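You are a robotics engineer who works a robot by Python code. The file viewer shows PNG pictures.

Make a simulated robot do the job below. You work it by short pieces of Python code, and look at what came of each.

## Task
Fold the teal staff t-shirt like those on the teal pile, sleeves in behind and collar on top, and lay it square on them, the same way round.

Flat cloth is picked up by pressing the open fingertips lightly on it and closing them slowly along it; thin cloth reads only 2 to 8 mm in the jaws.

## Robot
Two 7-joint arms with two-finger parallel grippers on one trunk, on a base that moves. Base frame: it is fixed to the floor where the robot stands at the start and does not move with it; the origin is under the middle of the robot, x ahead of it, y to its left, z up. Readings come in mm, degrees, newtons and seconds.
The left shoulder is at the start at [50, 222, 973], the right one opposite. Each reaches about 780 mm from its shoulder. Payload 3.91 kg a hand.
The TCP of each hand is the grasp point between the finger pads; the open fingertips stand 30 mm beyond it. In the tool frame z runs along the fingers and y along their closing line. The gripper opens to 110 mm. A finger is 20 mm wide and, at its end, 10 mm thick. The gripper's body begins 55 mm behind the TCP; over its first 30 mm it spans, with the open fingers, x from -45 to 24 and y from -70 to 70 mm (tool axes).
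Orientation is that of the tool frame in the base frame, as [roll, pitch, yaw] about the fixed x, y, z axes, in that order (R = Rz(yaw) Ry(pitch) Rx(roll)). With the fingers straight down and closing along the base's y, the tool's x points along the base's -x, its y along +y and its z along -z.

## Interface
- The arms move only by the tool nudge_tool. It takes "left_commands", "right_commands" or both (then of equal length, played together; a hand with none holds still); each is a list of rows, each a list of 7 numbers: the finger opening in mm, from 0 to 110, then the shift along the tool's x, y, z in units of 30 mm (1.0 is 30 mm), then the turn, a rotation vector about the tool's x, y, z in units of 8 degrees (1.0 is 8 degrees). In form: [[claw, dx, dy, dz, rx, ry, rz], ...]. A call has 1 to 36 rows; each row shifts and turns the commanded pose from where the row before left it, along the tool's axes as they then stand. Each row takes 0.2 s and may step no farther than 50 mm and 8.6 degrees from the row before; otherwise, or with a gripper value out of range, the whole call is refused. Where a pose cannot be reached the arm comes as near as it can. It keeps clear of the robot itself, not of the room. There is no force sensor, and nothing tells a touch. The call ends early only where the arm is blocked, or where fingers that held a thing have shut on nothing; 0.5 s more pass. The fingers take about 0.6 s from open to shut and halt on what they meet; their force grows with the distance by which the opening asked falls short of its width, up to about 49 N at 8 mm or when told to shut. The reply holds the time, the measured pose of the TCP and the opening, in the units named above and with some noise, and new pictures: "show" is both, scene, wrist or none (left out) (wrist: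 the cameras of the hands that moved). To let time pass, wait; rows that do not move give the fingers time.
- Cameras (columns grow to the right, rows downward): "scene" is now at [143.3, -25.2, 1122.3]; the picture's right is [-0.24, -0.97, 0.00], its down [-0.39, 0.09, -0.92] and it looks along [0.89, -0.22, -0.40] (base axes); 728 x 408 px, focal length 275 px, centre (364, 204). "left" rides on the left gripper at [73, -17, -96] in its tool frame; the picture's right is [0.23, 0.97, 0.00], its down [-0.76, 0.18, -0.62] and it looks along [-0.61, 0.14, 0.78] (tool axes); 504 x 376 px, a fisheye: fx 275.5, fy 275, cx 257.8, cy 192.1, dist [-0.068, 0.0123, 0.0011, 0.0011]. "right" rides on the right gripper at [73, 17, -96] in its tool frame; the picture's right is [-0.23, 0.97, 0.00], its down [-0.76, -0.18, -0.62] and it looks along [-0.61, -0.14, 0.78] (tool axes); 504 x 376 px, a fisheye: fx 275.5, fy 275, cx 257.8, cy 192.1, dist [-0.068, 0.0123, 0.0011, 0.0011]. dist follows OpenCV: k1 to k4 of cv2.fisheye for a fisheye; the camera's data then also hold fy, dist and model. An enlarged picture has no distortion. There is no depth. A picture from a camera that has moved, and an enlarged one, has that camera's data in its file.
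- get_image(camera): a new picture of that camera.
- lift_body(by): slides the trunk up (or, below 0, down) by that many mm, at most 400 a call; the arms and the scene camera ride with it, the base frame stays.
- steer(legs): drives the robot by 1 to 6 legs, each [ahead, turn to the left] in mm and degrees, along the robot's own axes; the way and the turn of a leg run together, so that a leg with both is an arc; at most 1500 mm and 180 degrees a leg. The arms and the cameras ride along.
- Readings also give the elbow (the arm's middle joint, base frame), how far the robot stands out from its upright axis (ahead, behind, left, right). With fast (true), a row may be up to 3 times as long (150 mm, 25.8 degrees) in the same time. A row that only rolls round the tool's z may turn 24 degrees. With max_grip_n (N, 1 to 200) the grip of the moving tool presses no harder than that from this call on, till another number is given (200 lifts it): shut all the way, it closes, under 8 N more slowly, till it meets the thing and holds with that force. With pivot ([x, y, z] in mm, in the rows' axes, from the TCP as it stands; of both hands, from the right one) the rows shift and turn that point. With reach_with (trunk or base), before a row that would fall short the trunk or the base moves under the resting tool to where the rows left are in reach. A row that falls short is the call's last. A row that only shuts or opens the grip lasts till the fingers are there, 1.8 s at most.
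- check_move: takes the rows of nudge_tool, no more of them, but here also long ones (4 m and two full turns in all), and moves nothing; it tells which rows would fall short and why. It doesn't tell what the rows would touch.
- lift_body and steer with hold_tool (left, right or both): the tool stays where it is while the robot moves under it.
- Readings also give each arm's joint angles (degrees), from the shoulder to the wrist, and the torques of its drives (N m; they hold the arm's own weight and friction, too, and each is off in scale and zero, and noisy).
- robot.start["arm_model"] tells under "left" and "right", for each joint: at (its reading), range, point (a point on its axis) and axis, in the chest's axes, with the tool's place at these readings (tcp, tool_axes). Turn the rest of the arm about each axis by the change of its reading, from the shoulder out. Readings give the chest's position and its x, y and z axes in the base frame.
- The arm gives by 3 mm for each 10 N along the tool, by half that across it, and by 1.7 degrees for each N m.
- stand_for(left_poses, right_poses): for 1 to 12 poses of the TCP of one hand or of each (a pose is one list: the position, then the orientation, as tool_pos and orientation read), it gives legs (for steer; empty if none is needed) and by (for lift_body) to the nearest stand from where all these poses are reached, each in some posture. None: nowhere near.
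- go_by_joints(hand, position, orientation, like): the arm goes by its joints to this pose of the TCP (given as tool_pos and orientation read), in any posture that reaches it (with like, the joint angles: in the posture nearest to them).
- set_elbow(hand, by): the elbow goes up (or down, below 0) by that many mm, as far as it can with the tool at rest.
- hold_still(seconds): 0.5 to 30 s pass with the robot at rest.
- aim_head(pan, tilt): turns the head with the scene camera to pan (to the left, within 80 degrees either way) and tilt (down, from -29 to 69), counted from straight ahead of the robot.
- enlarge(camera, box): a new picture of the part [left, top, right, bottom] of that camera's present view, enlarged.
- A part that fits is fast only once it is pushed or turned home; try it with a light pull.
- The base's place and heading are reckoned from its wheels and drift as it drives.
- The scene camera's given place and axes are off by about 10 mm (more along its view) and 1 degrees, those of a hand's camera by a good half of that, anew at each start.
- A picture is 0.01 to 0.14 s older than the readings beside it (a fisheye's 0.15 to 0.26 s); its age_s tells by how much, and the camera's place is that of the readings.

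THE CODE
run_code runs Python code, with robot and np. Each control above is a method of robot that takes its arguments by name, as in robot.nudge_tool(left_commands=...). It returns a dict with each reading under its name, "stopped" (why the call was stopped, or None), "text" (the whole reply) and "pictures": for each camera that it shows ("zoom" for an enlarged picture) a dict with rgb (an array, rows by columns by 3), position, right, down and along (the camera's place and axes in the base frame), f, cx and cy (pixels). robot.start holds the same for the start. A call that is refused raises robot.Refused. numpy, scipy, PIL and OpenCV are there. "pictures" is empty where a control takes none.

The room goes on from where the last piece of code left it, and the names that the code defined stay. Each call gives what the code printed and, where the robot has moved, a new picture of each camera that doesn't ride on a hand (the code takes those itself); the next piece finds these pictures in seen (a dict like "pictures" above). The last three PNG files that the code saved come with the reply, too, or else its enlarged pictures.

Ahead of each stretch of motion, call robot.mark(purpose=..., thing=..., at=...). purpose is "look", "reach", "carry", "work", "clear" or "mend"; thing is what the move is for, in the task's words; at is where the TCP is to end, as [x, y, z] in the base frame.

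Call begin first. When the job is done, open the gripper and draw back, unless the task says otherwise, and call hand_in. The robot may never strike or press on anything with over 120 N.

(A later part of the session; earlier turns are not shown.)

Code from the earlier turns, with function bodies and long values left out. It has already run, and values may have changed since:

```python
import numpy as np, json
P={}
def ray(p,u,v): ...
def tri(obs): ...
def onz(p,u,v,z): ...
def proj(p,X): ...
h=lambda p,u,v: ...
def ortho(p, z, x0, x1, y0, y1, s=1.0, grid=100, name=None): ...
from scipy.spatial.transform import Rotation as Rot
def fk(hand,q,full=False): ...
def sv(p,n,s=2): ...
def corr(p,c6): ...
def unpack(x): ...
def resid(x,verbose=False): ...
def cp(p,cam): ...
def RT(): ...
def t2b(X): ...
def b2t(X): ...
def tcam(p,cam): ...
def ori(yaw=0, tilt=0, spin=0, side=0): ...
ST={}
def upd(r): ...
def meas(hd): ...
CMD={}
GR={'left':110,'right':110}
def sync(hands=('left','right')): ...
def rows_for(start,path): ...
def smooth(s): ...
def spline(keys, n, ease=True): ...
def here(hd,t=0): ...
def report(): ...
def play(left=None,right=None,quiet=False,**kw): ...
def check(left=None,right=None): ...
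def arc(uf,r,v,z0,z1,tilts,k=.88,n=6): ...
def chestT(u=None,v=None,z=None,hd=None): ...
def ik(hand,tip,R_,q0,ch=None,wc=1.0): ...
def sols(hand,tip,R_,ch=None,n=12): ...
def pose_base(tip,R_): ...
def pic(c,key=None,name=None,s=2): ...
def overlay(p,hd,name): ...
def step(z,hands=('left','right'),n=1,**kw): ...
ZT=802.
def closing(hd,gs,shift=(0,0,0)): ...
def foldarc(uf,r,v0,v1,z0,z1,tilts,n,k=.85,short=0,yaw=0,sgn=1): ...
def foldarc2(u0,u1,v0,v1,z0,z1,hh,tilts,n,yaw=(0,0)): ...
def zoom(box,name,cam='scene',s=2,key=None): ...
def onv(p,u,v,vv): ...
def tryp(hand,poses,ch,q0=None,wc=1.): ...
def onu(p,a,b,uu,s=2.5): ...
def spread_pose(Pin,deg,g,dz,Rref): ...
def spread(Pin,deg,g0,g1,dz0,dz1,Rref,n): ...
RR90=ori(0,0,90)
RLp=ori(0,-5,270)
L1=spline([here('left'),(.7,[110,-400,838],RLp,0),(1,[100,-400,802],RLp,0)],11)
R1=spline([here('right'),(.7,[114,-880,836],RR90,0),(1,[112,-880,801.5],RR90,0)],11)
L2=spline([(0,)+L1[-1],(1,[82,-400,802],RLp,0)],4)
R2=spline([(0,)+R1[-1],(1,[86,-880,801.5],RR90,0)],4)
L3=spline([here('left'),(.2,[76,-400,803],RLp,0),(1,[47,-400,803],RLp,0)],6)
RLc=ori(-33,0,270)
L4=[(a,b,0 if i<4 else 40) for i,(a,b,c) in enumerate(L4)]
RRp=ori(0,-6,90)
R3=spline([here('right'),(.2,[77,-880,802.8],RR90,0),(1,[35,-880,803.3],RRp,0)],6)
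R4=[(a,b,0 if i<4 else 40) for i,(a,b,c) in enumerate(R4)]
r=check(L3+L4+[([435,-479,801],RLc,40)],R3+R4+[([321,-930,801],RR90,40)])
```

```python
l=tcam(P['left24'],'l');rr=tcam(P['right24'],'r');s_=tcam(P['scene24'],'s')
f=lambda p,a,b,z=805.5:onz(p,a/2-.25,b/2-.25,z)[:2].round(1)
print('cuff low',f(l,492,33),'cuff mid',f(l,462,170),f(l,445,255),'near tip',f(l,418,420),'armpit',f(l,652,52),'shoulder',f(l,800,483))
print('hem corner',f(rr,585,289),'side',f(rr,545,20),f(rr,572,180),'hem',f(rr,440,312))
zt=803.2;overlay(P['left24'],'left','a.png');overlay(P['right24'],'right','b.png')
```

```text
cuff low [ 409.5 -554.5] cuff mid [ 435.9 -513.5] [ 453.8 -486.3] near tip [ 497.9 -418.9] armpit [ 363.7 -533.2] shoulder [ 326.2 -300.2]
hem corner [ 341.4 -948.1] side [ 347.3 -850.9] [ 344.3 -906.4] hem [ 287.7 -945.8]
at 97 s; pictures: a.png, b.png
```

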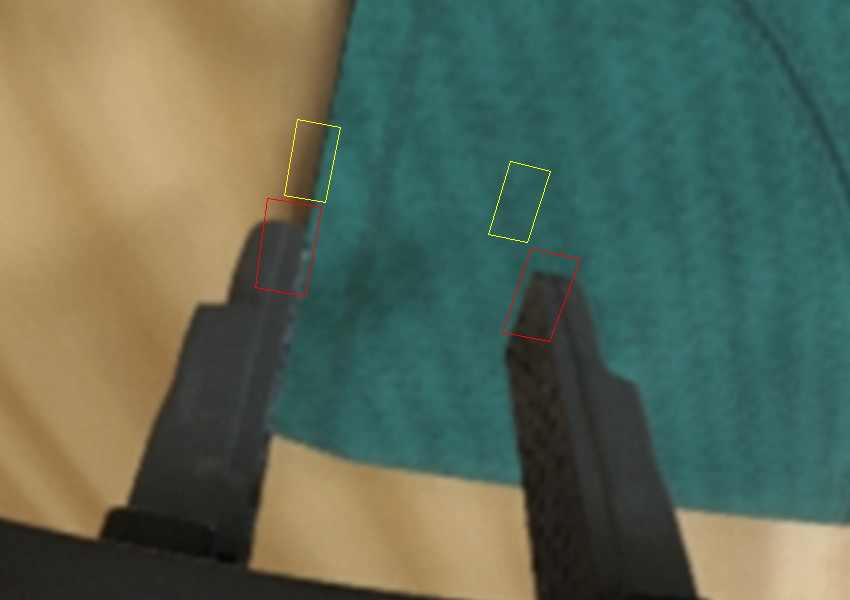

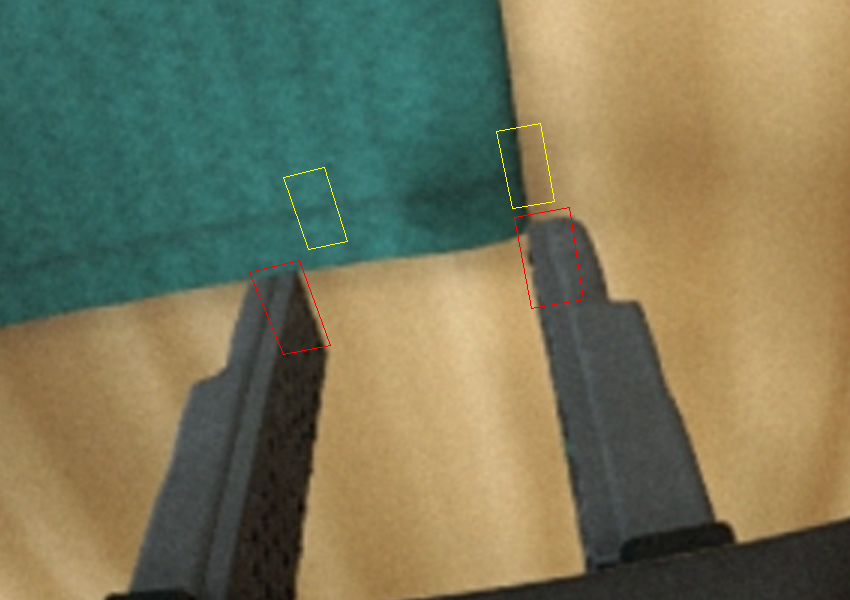

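```python
def orz(yaw,z,spin):
    # tool whose closing plane has heading 'yaw' and whose fingers point along z
    Rv=ori(yaw,0,spin);z=np.array(z,float);z/=np.linalg.norm(z)
    ax=np.cross(Rv[:,2],z);s=np.linalg.norm(ax)
    return Rv if s<1e-9 else Rot.from_rotvec(ax/s*np.arctan2(s,Rv[:,2]@z)).as_matrix()@Rv
LK=[([424,-468,803],ori(-33,0,270)),([345,-468,905],orz(-18,[0,.2,-1],270)),([244,-468,965],orz(0,[.1,.4,-1],270)),([150,-468,900],orz(20,[.5,.45,-1],270)),([92,-468,828],ori(33,45,270))]
RK=[([308,-931,803],RR90),([280,-931,842],ori(0,5,90)),([241,-931,862],ori(0,18,90)),([212,-931,848],ori(0,35,90)),([197,-931,828],ori(0,48,90))]
c1=chestT();c2=(np.array([-261,-667,1193.]),20)
ql=tryp('left',LK[:3],c1,wc=3);tryp('left',LK[2:],c2,ql,wc=3)
qr=tryp('right',RK[:3],c1,wc=3);tryp('right',RK[2:],c2,qr,wc=3)
```

```text
left [ 424 -468  803] [ 73.  13. -92.  37. -95.  73. -99.] err 0.0 m 35 elb [ 165. -374. 1109.]
   left [ 345 -468  905] [  91.   27. -106.   80.  -94.   84.  -55.] err 0.0 m 31 elb [ 157. -305. 1194.]
   left [ 244 -468  965] [ 107.   30. -116.  112.  -92.   89.  -12.] err 0.0 m 26 elb [ 141. -291. 1268.]
   left [ 244 -468  965] [  96.   -3. -107.   61.  -96.   89.  -46.] err 0.0 m 20 elb [  -0. -375. 1221.]
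   left [ 150 -468  900] [  94.   11. -116.  107. -123.   83.   14.] err 0.0 m 31 elb [ -26. -304. 1207.]
   left [  92 -468  828] [  84.    8. -130.  116. -149.   90.   51.] err 0.1 m 15 elb [ -23. -316. 1149.]
   right [ 308 -931  803] [  68.   50.  -91.   85. -103.   71.  -52.] err 0.0 m 44 elb [   83. -1084.  1119.]
   right [ 280 -931  842] [  69.   59.  -89.  102. -108.   72.  -44.] err 0.0 m 42 elb [   50. -1114.  1136.]
   right [ 241 -931  862] [  56.   71.  -78.  123. -126.   68.  -32.] err 0.0 m 21 elb [  -10. -1144.  1136.]
   right [ 241 -931  862] [  30.   87.  -53.  117. -119.   60.  -32.] err 0.0 m 27 elb [  -12. -1128.  1172.]
   right [ 212 -931  848] [  26.   93.  -68.  129. -161.   49.    2.] err 0.1 m 3 elb [  -29. -1136.  1195.]
   right [ 197 -931  828] [ 106.  103. -147.  129. -164.   44.   -9.] err 40.0 m 0 elb [  -84. -1150.  1162.]
at 97 s; pictures: none, as the robot has not moved
```

```python
for c2 in [(np.array([-343,-650,1193.]),0),(np.array([-300,-650,1193.]),0)]:
    print(c2)
    tryp('left',LK[2:],c2,ql,wc=3);tryp('right',RK[2:],c2,qr,wc=3)
```

```text
(array([-343., -650., 1193.]), 0)
   left [ 244 -468  965] [  96.   14. -108.   58.  -95.   90.  -46.] err 0.0 m 25 elb [-1.000e+00 -3.750e+02  1.218e+03]
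   left [ 150 -468  900] [  93.   29. -115.  105. -123.   85.   14.] err 0.0 m 30 elb [ -24. -299. 1198.]
   left [  92 -468  828] [  84.   25. -128.  114. -147.   90.   52.] err 0.1 m 17 elb [ -19. -317. 1150.]
   right [ 241 -931  862] [  75.   44.  -89.   76. -109.   63.  -54.] err 0.0 m 52 elb [  -74. -1066.  1135.]
   right [ 212 -931  848] [  61.   55.  -82.   97. -138.   53.  -34.] err 0.0 m 26 elb [ -130. -1106.  1105.]
   right [ 197 -931  828] [  17.   46.  -35.  103. -164.   51.  -46.] err 1.5 m 0 elb [ -215. -1077.   991.]
(array([-300., -650., 1193.]), 0)
   left [ 244 -468  965] [ 100.   20. -111.   75.  -94.   90.  -37.] err 0.0 m 25 elb [  33. -343. 1235.]
   left [ 150 -468  900] [  95.   30. -118.  115. -124.   87.   21.] err 0.0 m 28 elb [  16. -293. 1206.]
   left [  92 -468  828] [  85.   22. -133.  121. -146.   94.   61.] err 0.1 m 14 elb [  29. -330. 1154.]
   right [ 241 -931  862] [  73.   51.  -88.   90. -113.   64.  -47.] err 0.0 m 51 elb [  -58. -1093.  1134.]
   right [ 212 -931  848] [  53.   61.  -76.  107. -143.   56.  -30.] err 0.1 m 21 elb [ -118. -1123.  1099.]
   right [ 197 -931  828] [  -1.   34.  -13.  111. -164.   56.  -65.] err 5.7 m 0 elb [ -234. -1036.   944.]
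at 97 s; pictures: none, as the robot has not moved
```

```python
L1=spline([here('left'),(1,[438,-477,801.2],RLc,34)],6);R1=spline([here('right'),(1,[324.5,-931,801.2],RR90,34)],6)
L1=[(a,b,34) for a,b,c in L1];R1=[(a,b,34) for a,b,c in R1]
r=check(L1,R1)
if 'every row' in r['text']:
    robot.mark(purpose='reach',thing='far cuff and far hem corner of the teal t-shirt',at=pose_base(L1[-1][0],L1[-1][1])[0])
    play(L1,R1)
    pic('left','left25','a.png');pic('right','right25','b.png')
```

```text
every row is in reach
left tip [ 437.  -477.7  802.8] err [-1.  -0.7  1.6] 0.4 grip 33.8 q [74.6, 5.3, -101.2, 22.8, -84.2, 70.9, -105.4] tq [15.21, -0.58, 2.36, -0.22, -0.01, -0.21, -0.09] elb [ 170. -414. 1114.]
right tip [ 323.3 -931.2  802.8] err [-1.2 -0.2  1.6] 0.1 grip 33.8 q [76.7, 47.0, -103.5, 80.7, -95.6, 65.7, -53.4] tq [10.69, 1.35, 6.11, -0.21, 0.0, -0.08, -0.16] elb [  102. -1072.  1143.]
t 99.0 stopped None chest [-163.5 -648.6 1197.2] head [0.0, 61.9] heading 0.7
at 99 s; pictures: scene, a.png, b.png
```

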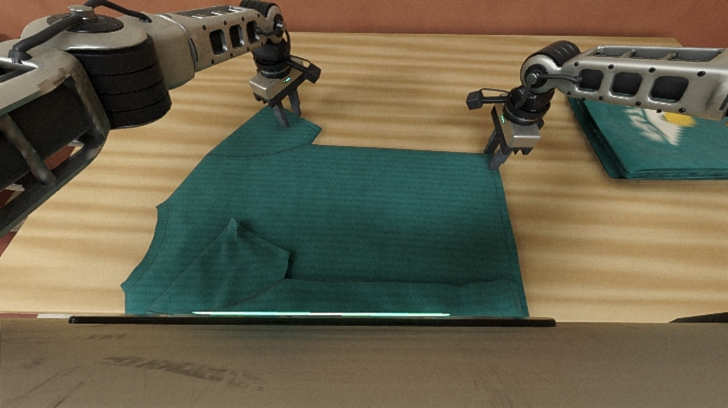

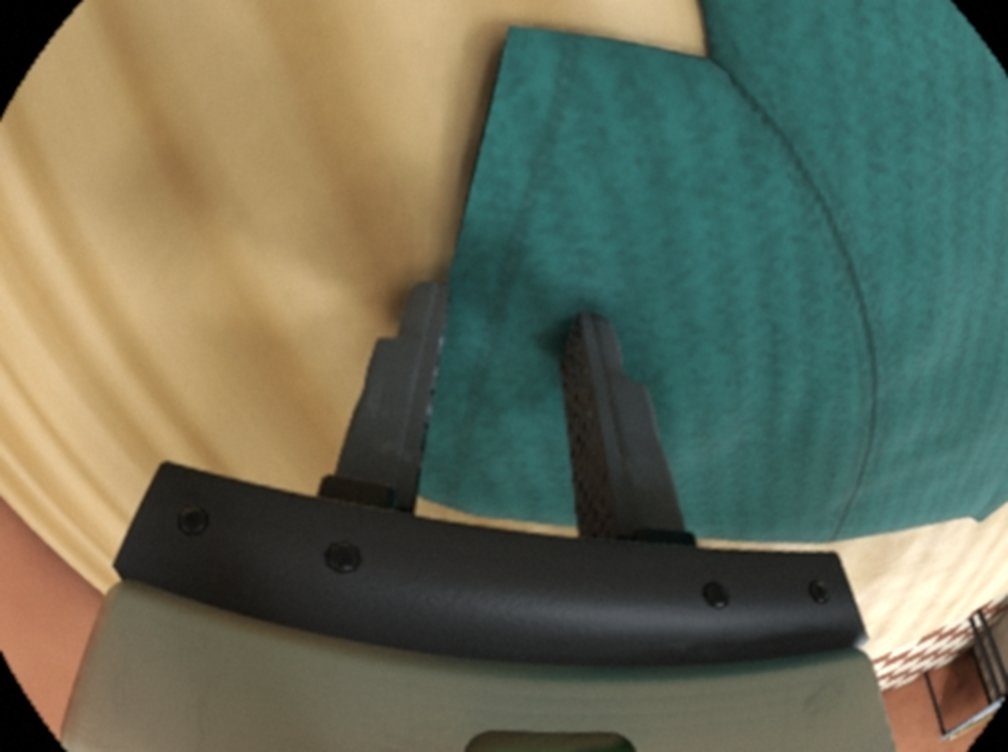

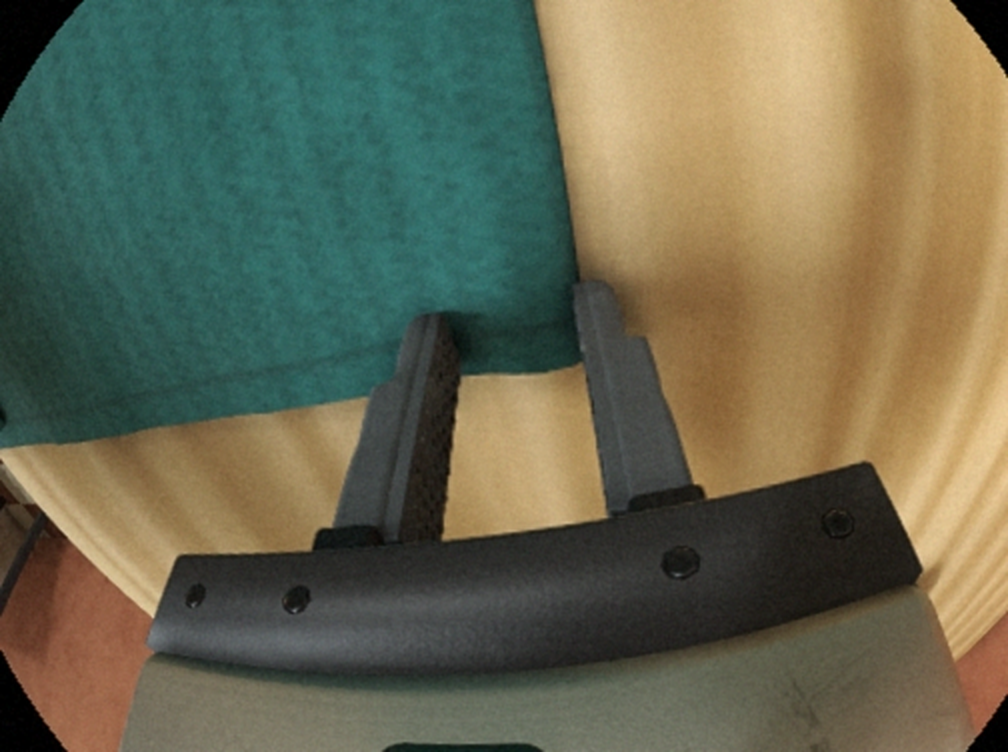

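```python
def edge_close(hd,deg,gs,lean=1.4,z=None):
    # deg: heading from the inner to the outer finger; inner finger stays
    p,R_=CMD[hd];g0=GR[hd];d=np.array([np.cos(np.radians(deg)),np.sin(np.radians(deg)),0])
    Pin=p-d*(g0/2+5)
    if z is not None: Pin[2]=z
    out=[]
    for g in gs:
        ge=max(g,4);a=-lean*(ge+10)/(g0+10) if g<g0 else 0
        t,Rn,_=spread_pose(Pin,deg,ge,a,R_);out.append((t,Rn,g))
    return out
gs=[30,26,22,18,14,9,0,0]
L1=edge_close('left',-33,gs,1.8);R1=edge_close('right',0,gs,1.8)
r=check(L1,R1)
if 'every row' in r['text']:
    robot.mark(purpose='work',thing='pinch the far cuff and far hem corner',at=pose_base(L1[-1][0],L1[-1][1])[0])
    play(L1,R1)
    pic('left','left26','a.png');pic('right','right26','b.png')
```

```text
every row is in reach
left tip [ 425.7 -470.5  802.7] err [ 0.3 -1.6  1.8] 0.4 grip 2.9 q [75.3, 8.4, -102.3, 29.0, -85.1, 72.2, -102.3] tq [13.74, 0.52, 2.05, 0.14, -0.04, 0.16, -0.01] elb [ 171. -398. 1118.]
right tip [ 308.4 -930.6  802.6] err [-1.1  0.4  1.7] 0.3 grip 3.2 q [76.6, 48.1, -103.6, 82.8, -95.0, 67.2, -52.8] tq [10.22, 2.11, 5.6, -0.07, 0.17, 0.12, -0.12] elb [   98. -1077.  1143.]
t 100.9 stopped None chest [-163.4 -648.5 1197.1] head [0.0, 61.9] heading 0.7
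at 101 s; pictures: scene, a.png, b.png
```

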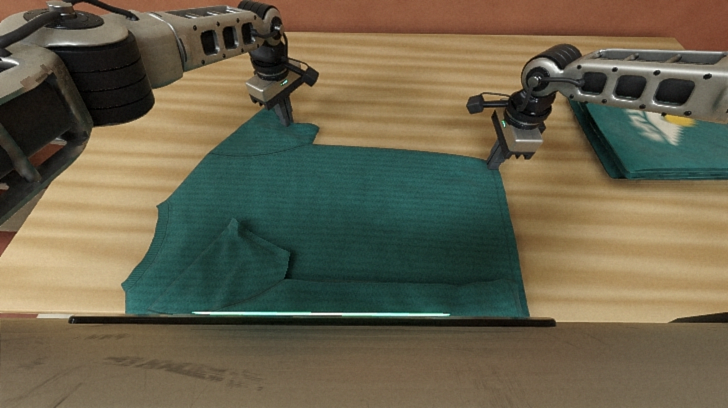

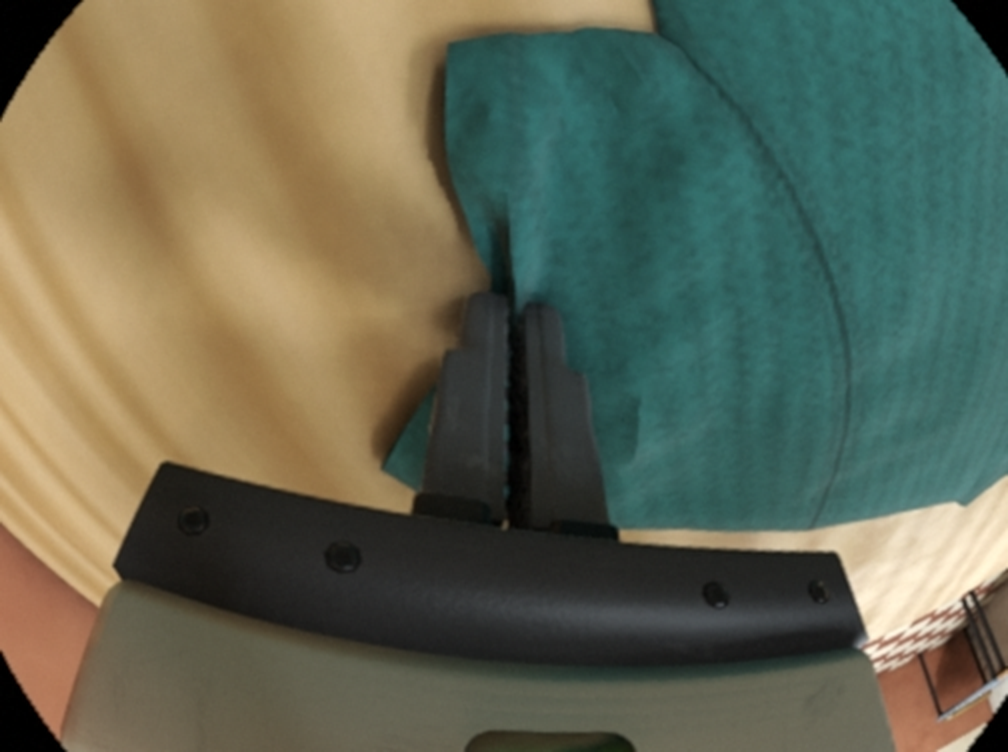

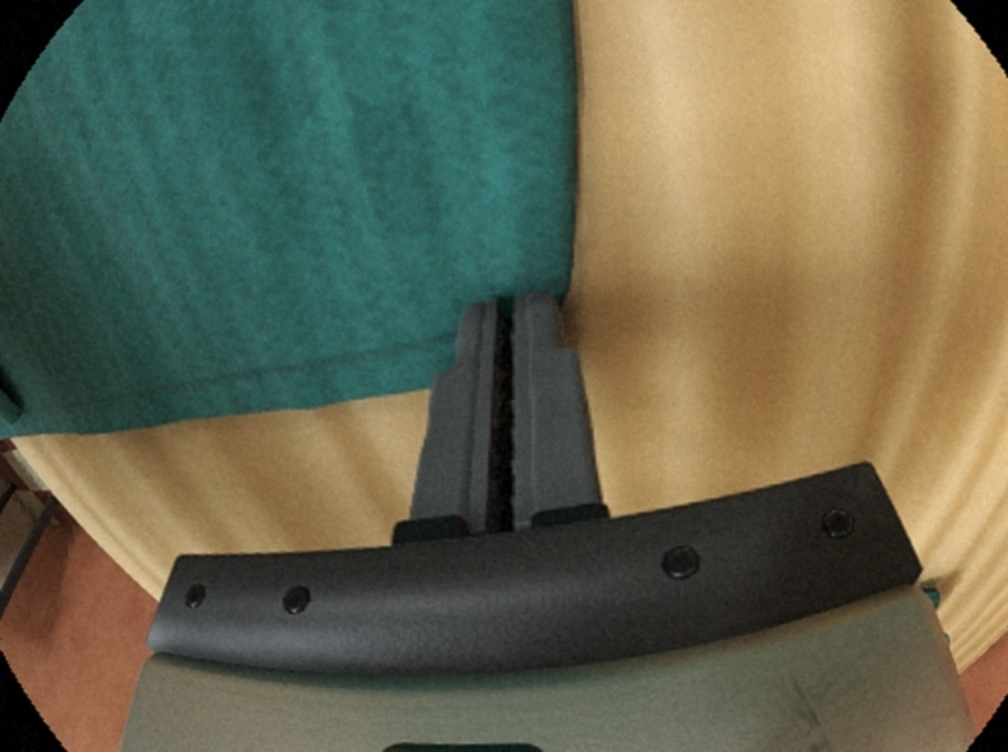

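```python
L1=spline([here('left'),(.15,[412,-469,832],ori(-31,0,270),0),(.55,[345,-468,918],orz(-18,[0,.2,-1],270),0),(1,[244,-468,966],orz(0,[.1,.4,-1],270),0)],15)
R1=spline([here('right'),(.15,[305,-931,814],RR90,0),(.55,[280,-931,846],ori(0,5,90),0),(1,[243,-931,863],ori(0,16,90),0)],15)
r=check(L1,R1)
if 'every row' in r['text']:
    robot.mark(purpose='work',thing='fold the far side and sleeve in over the back',at=pose_base(L1[-1][0],L1[-1][1])[0])
    play(L1,R1)
    pic('left','left27','a.png');pic('right','right27','b.png');p=pic('scene','scene27','c.png')
```

```text
every row is in reach
left tip [ 243.6 -468.   966.3] err [-0.4  0.   0.3] 0.2 grip 2.9 q [102.5, 31.4, -109.8, 111.8, -94.7, 94.2, -11.9] tq [11.89, 0.37, 5.77, -0.49, -0.17, 0.26, 0.09] elb [ 142. -284. 1247.]
right tip [ 242.1 -930.7  863.8] err [-0.9  0.3  0.8] 0.1 grip 2.9 q [79.7, 70.1, -104.2, 121.3, -120.6, 63.1, -29.5] tq [7.36, 2.03, 6.84, 0.6, -0.21, -0.15, -0.11] elb [   10. -1143.  1171.]
t 104.4 stopped None chest [-162.8 -648.6 1196.9] head [0.0, 61.9] heading 0.7
at 105 s; pictures: scene, a.png, b.png, c.png
```

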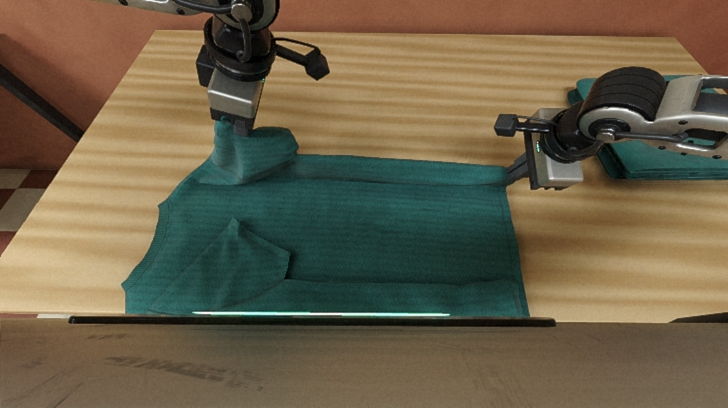

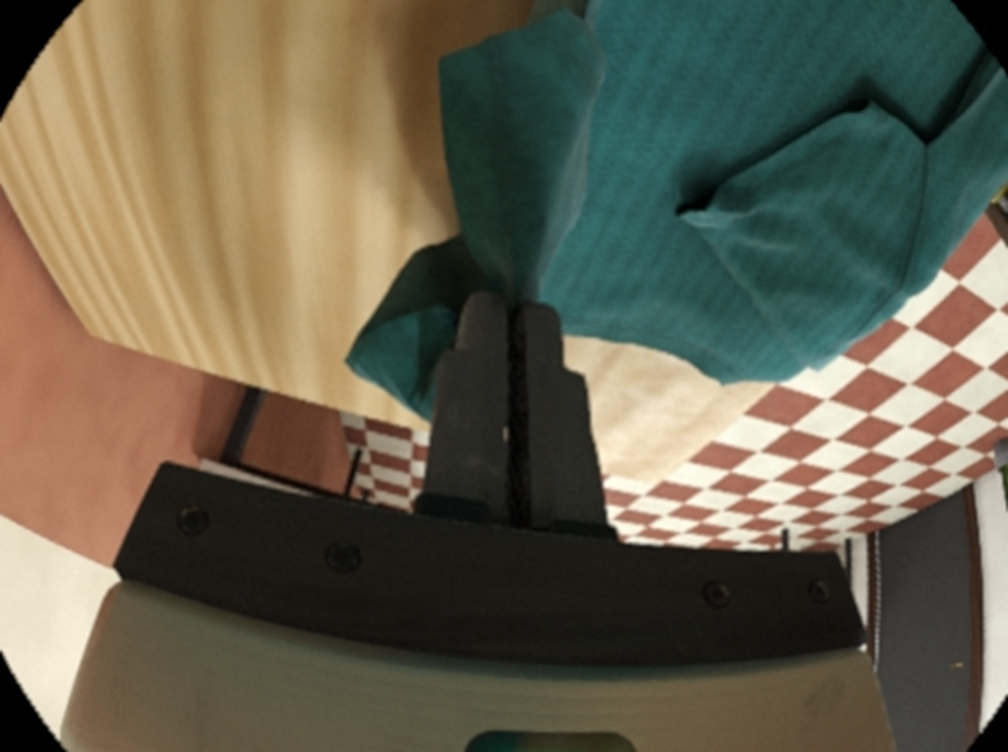

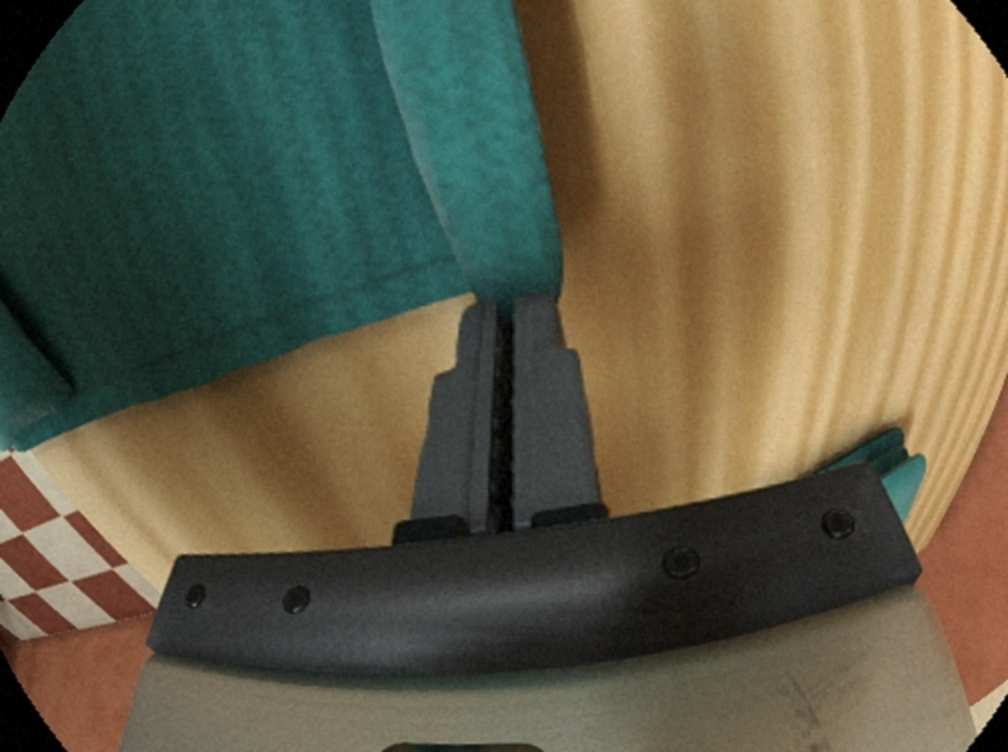

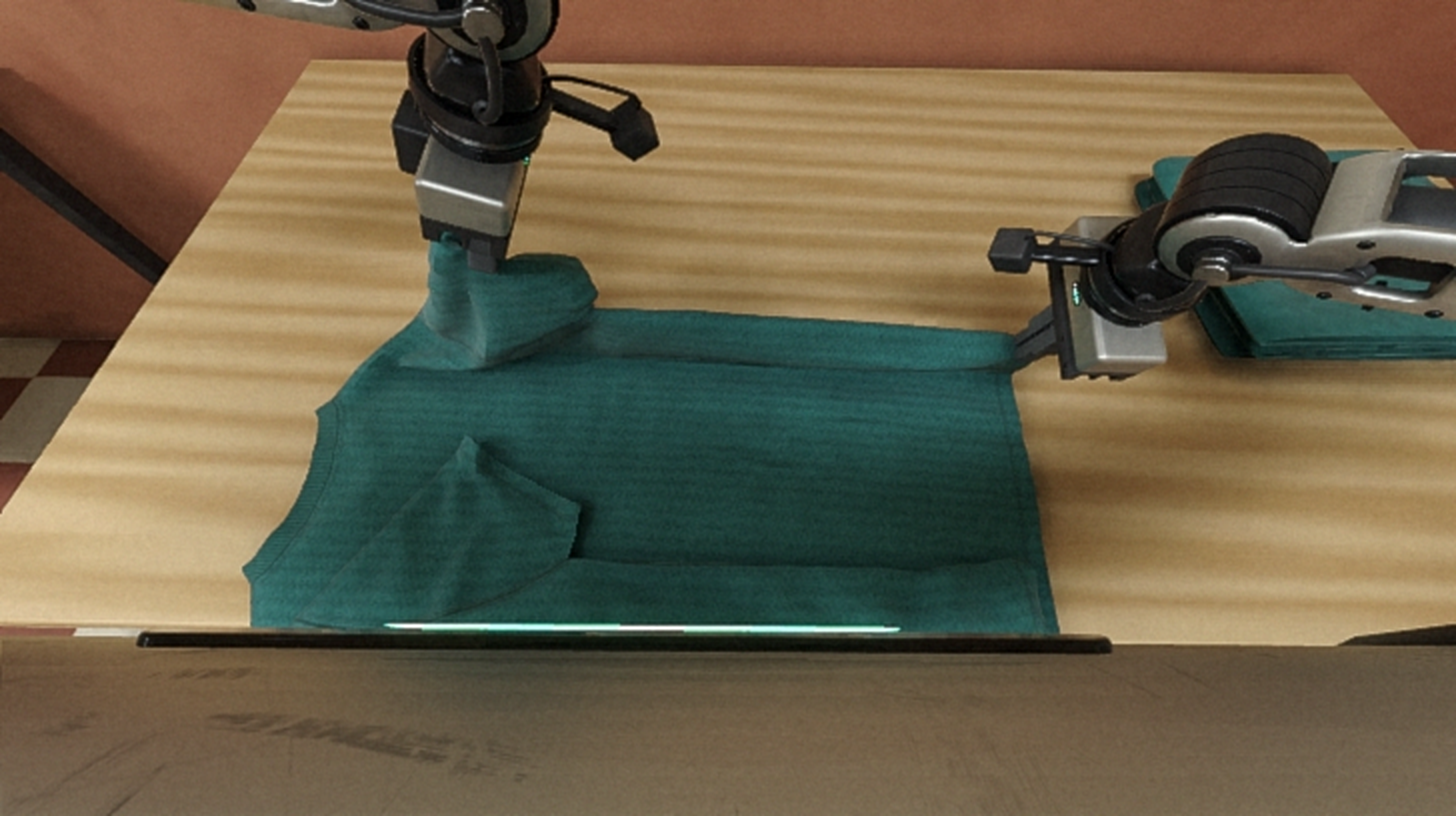

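```python
robot.mark(purpose='work',thing='step back while holding the far flap',at=ST['left_tool_pos'])
r=upd(robot.steer(legs=[[-170,0]],hold_tool='both'));sync();report()
L1=spline([here('left'),(.55,[160,-464,918],orz(18,[.55,.42,-1],270),0),(1,[112,-464,852],ori(30,48,270),0)],13)
R1=spline([here('right'),(.3,[232,-941,861],ori(0,26,90),0),(.65,[214,-941,850],ori(0,38,90),0),(1,[202,-940,834],ori(0,48,90),0)],13)
r=check(L1,R1)
```

```text
left tip [ 243.9 -467.8  966.3] err [0. 0. 0.] 0.0 grip 2.9 q [96.3, 14.6, -108.2, 61.4, -95.7, 90.0, -44.3] tq [15.5, -0.23, 4.95, -0.98, -0.35, 0.21, 0.02] elb [   5. -367. 1223.]
right tip [ 242.7 -930.4  863.6] err [0. 0. 0.] 0.0 grip 2.9 q [81.4, 45.3, -99.8, 77.5, -102.7, 60.2, -52.3] tq [12.85, 1.43, 7.35, 0.09, -0.29, -0.28, -0.09] elb [  -58. -1067.  1160.]
t 109.0 stopped None chest [-332.9 -650.6 1196.8] head [0.0, 61.9] heading 0.5
every row is in reach
at 109 s; pictures: scene
```

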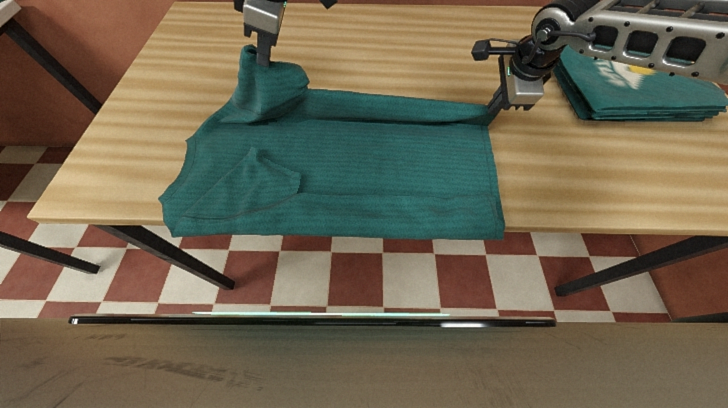

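```python
robot.mark(purpose='work',thing='fold the far side and sleeve in over the back',at=pose_base(L1[-1][0],L1[-1][1])[0])
play(L1,R1)
p=pic('scene','scene28');zoom([140,90,380,240],'a.png');zoom([320,90,560,240],'b.png')
ortho(tcam(p,'s'),ZT+8,-100,400,-1100,-100,1.4,grid=50,name='o1.png');
```

```text
left tip [ 112.  -464.8  852.4] err [-0.  -0.8  0.4] 0.3 grip 2.9 q [81.9, 28.3, -123.8, 116.1, -152.9, 93.0, 45.2] tq [10.6, 0.58, 4.55, 1.49, -0.55, 0.4, -0.04] elb [ -22. -298. 1148.]
right tip [ 201.2 -939.6  834.4] err [-0.8  0.4  0.4] 0.1 grip 2.9 q [11.0, 44.1, -27.0, 104.5, -164.1, 52.2, -50.6] tq [7.92, 6.55, 5.71, 2.5, -0.69, -0.46, -0.04] elb [ -219. -1072.   984.]
t 113.7 stopped None chest [-333.3 -650.6 1196.8] head [0.0, 61.9] heading 0.5
at 114 s; pictures: scene, a.png, b.png, o1.png
```

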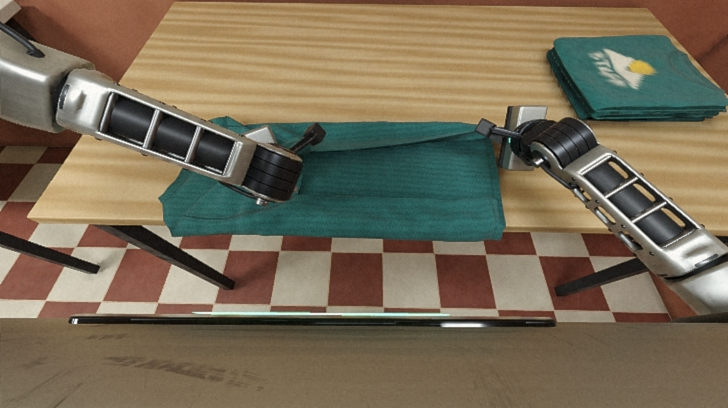

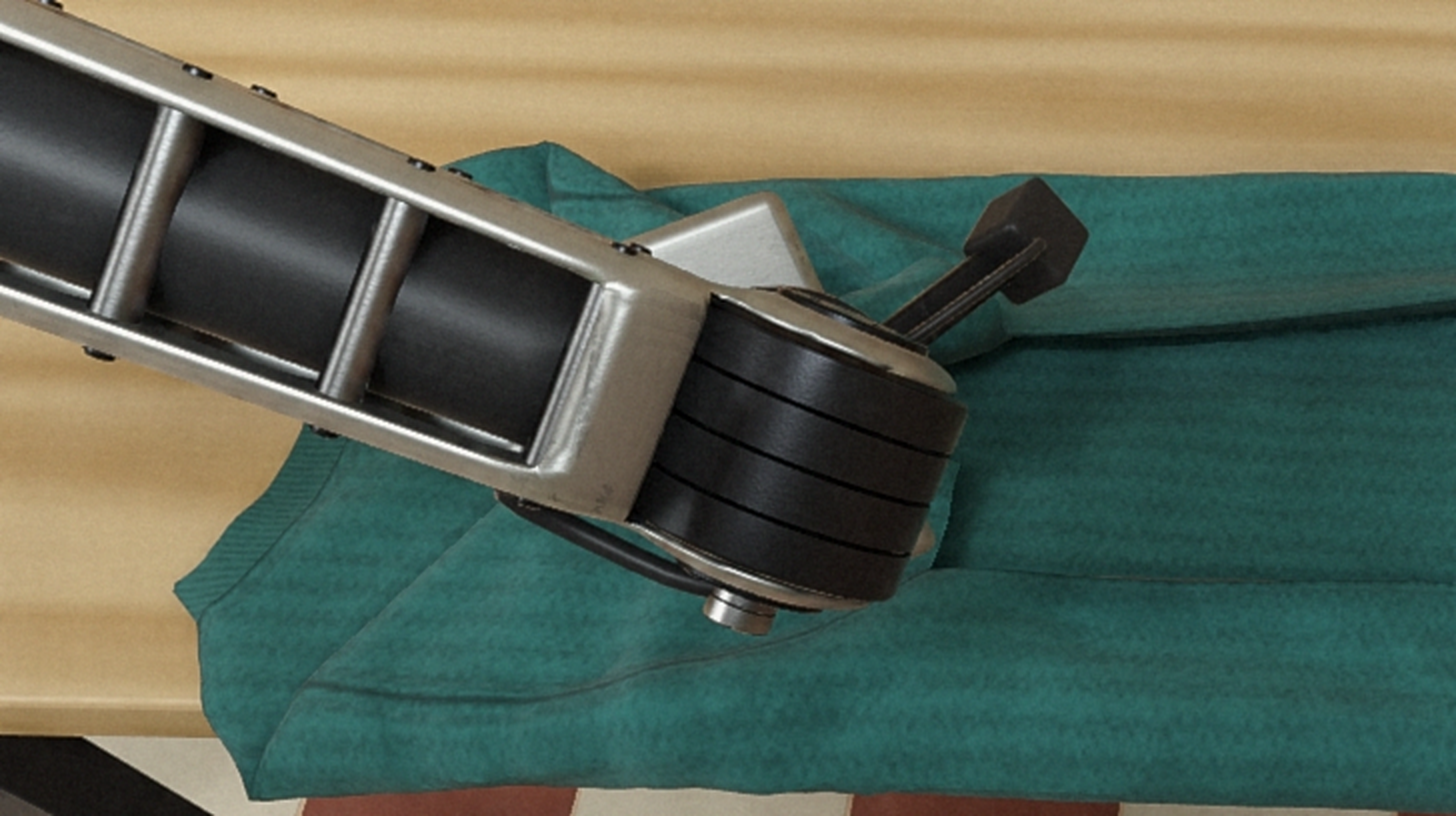

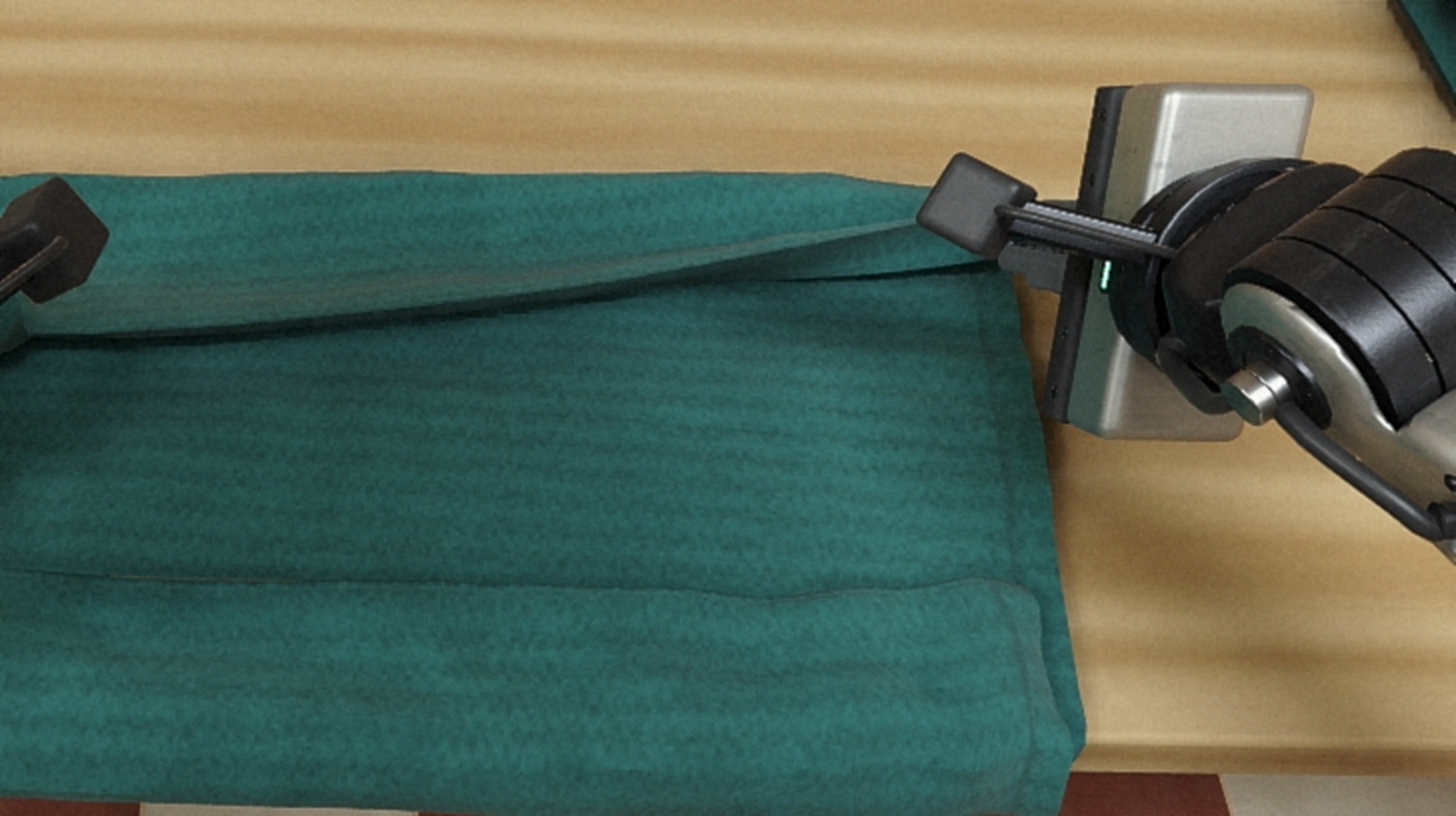

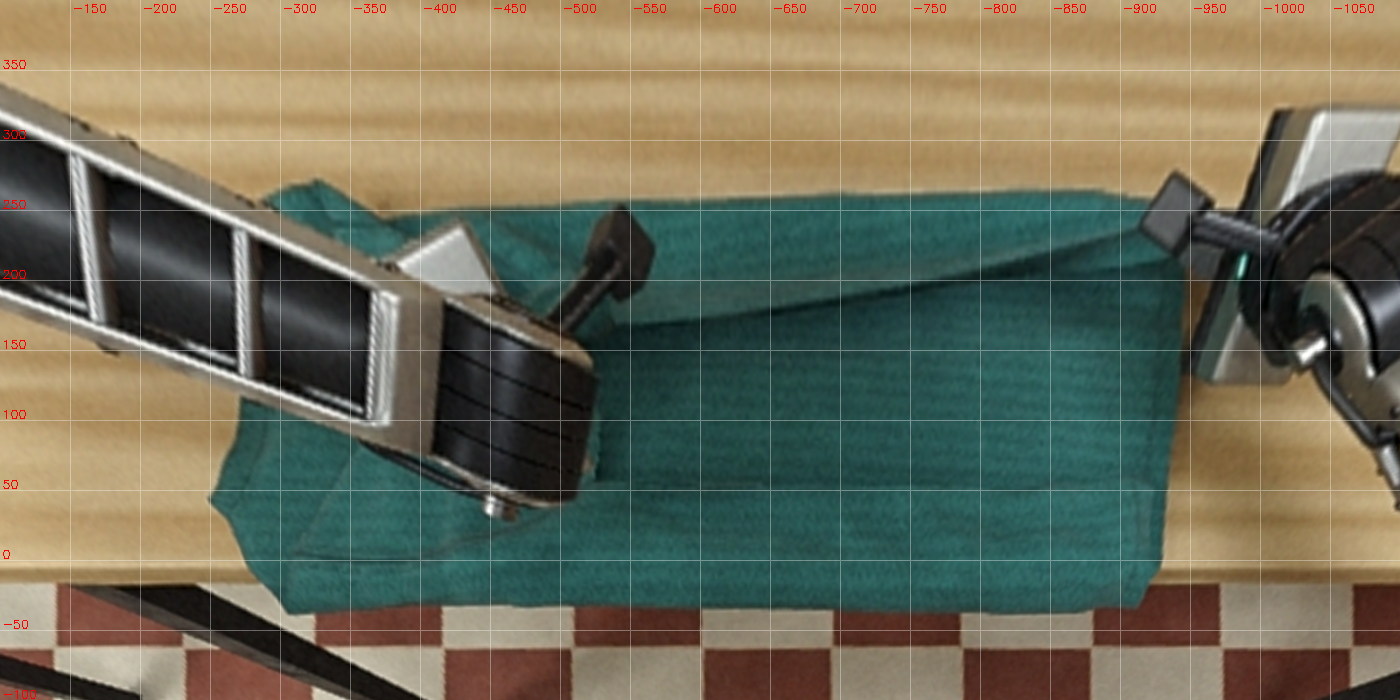

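```python
pic('left','left28','a.png');pic('right','right28','b.png');
```

```text
at 114 s; pictures: a.png, b.png
```

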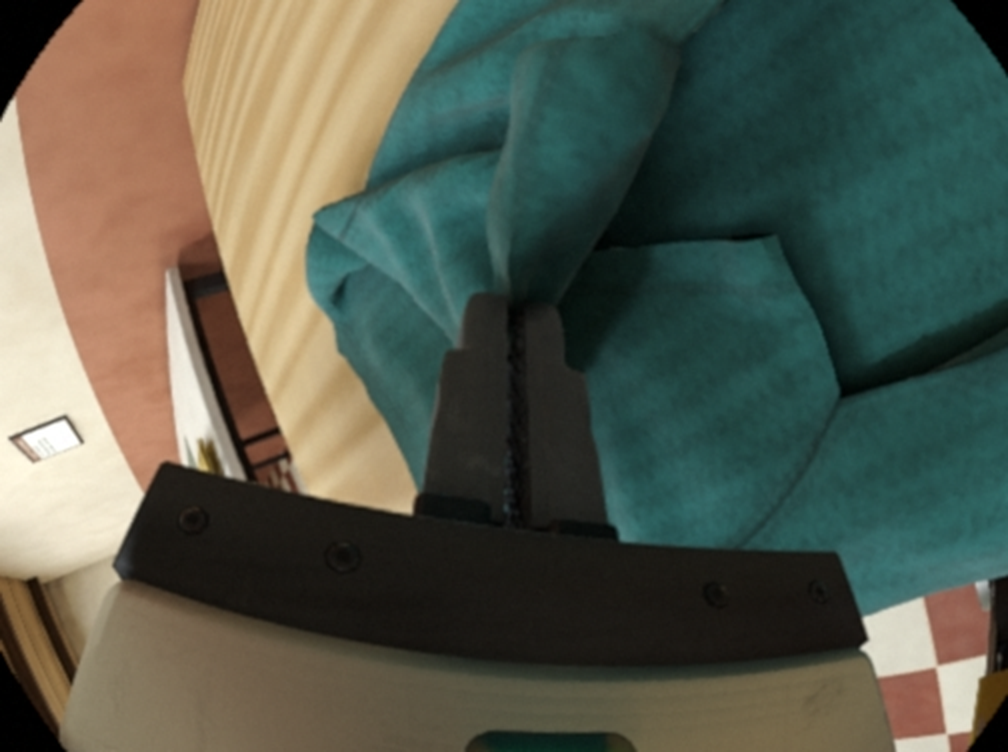

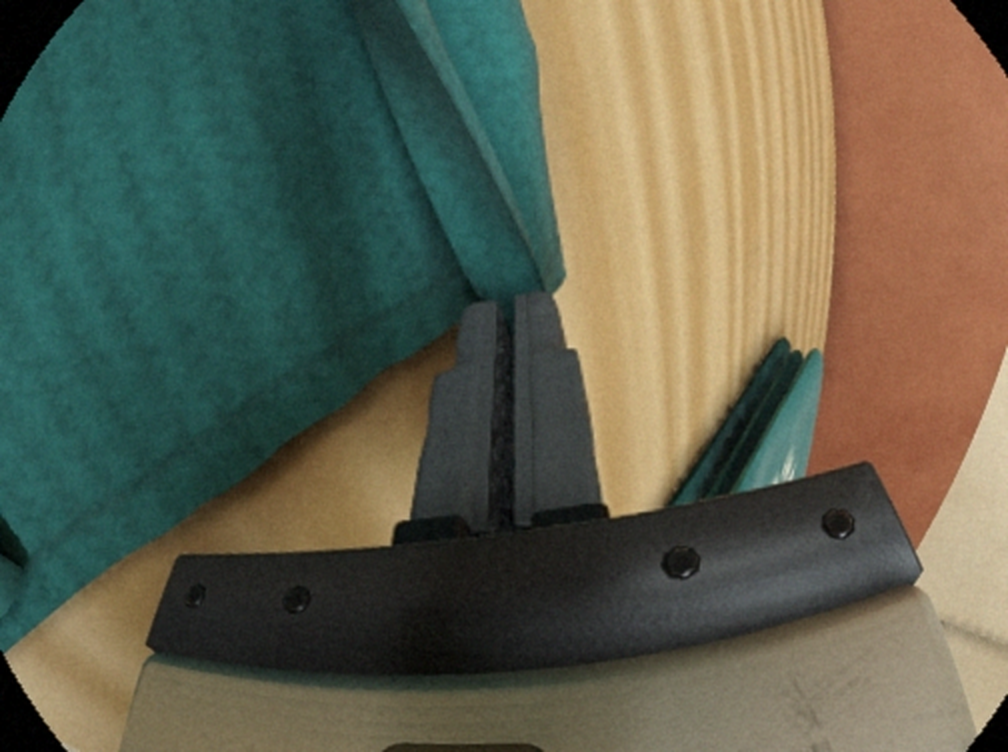

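```python
L1=spline([here('left'),(1,[86,-476,836],ori(32,50,270),0)],6)
R1=spline([here('right'),(1,[178,-936,826],ori(0,45,90),0)],6)
r=check(L1,R1)
if 'every row' in r['text']:
    robot.mark(purpose='work',thing='fold the far side and sleeve in over the back',at=pose_base(L1[-1][0],L1[-1][1])[0])
    play(L1,R1)
    p=pic('scene','scene29');pic('left','left29','a.png');pic('right','right29','b.png')
    ortho(tcam(p,'s'),ZT+8,-100,400,-1100,-100,1.4,grid=50,name='o1.png');
```

```text
every row is in reach
left tip [  85.7 -475.7  835.7] err [-0.3  0.3 -0.3] 0.2 grip 2.9 q [77.0, 23.9, -124.4, 115.7, -154.5, 99.9, 50.6] tq [10.63, -0.28, 4.26, 1.81, -0.53, 0.61, 0.03] elb [ -18. -319. 1123.]
right tip [ 177.6 -936.1  826. ] err [-0.4 -0.1 -0. ] 0.4 grip 2.9 q [8.2, 45.6, -27.1, 108.0, -163.8, 54.7, -49.1] tq [6.4, 7.04, 6.19, 3.15, -0.63, -0.62, -0.04] elb [ -230. -1078.   987.]
t 115.9 stopped None chest [-333.1 -650.5 1196.7] head [0.0, 61.9] heading 0.5
at 116 s; pictures: scene, a.png, b.png, o1.png
```

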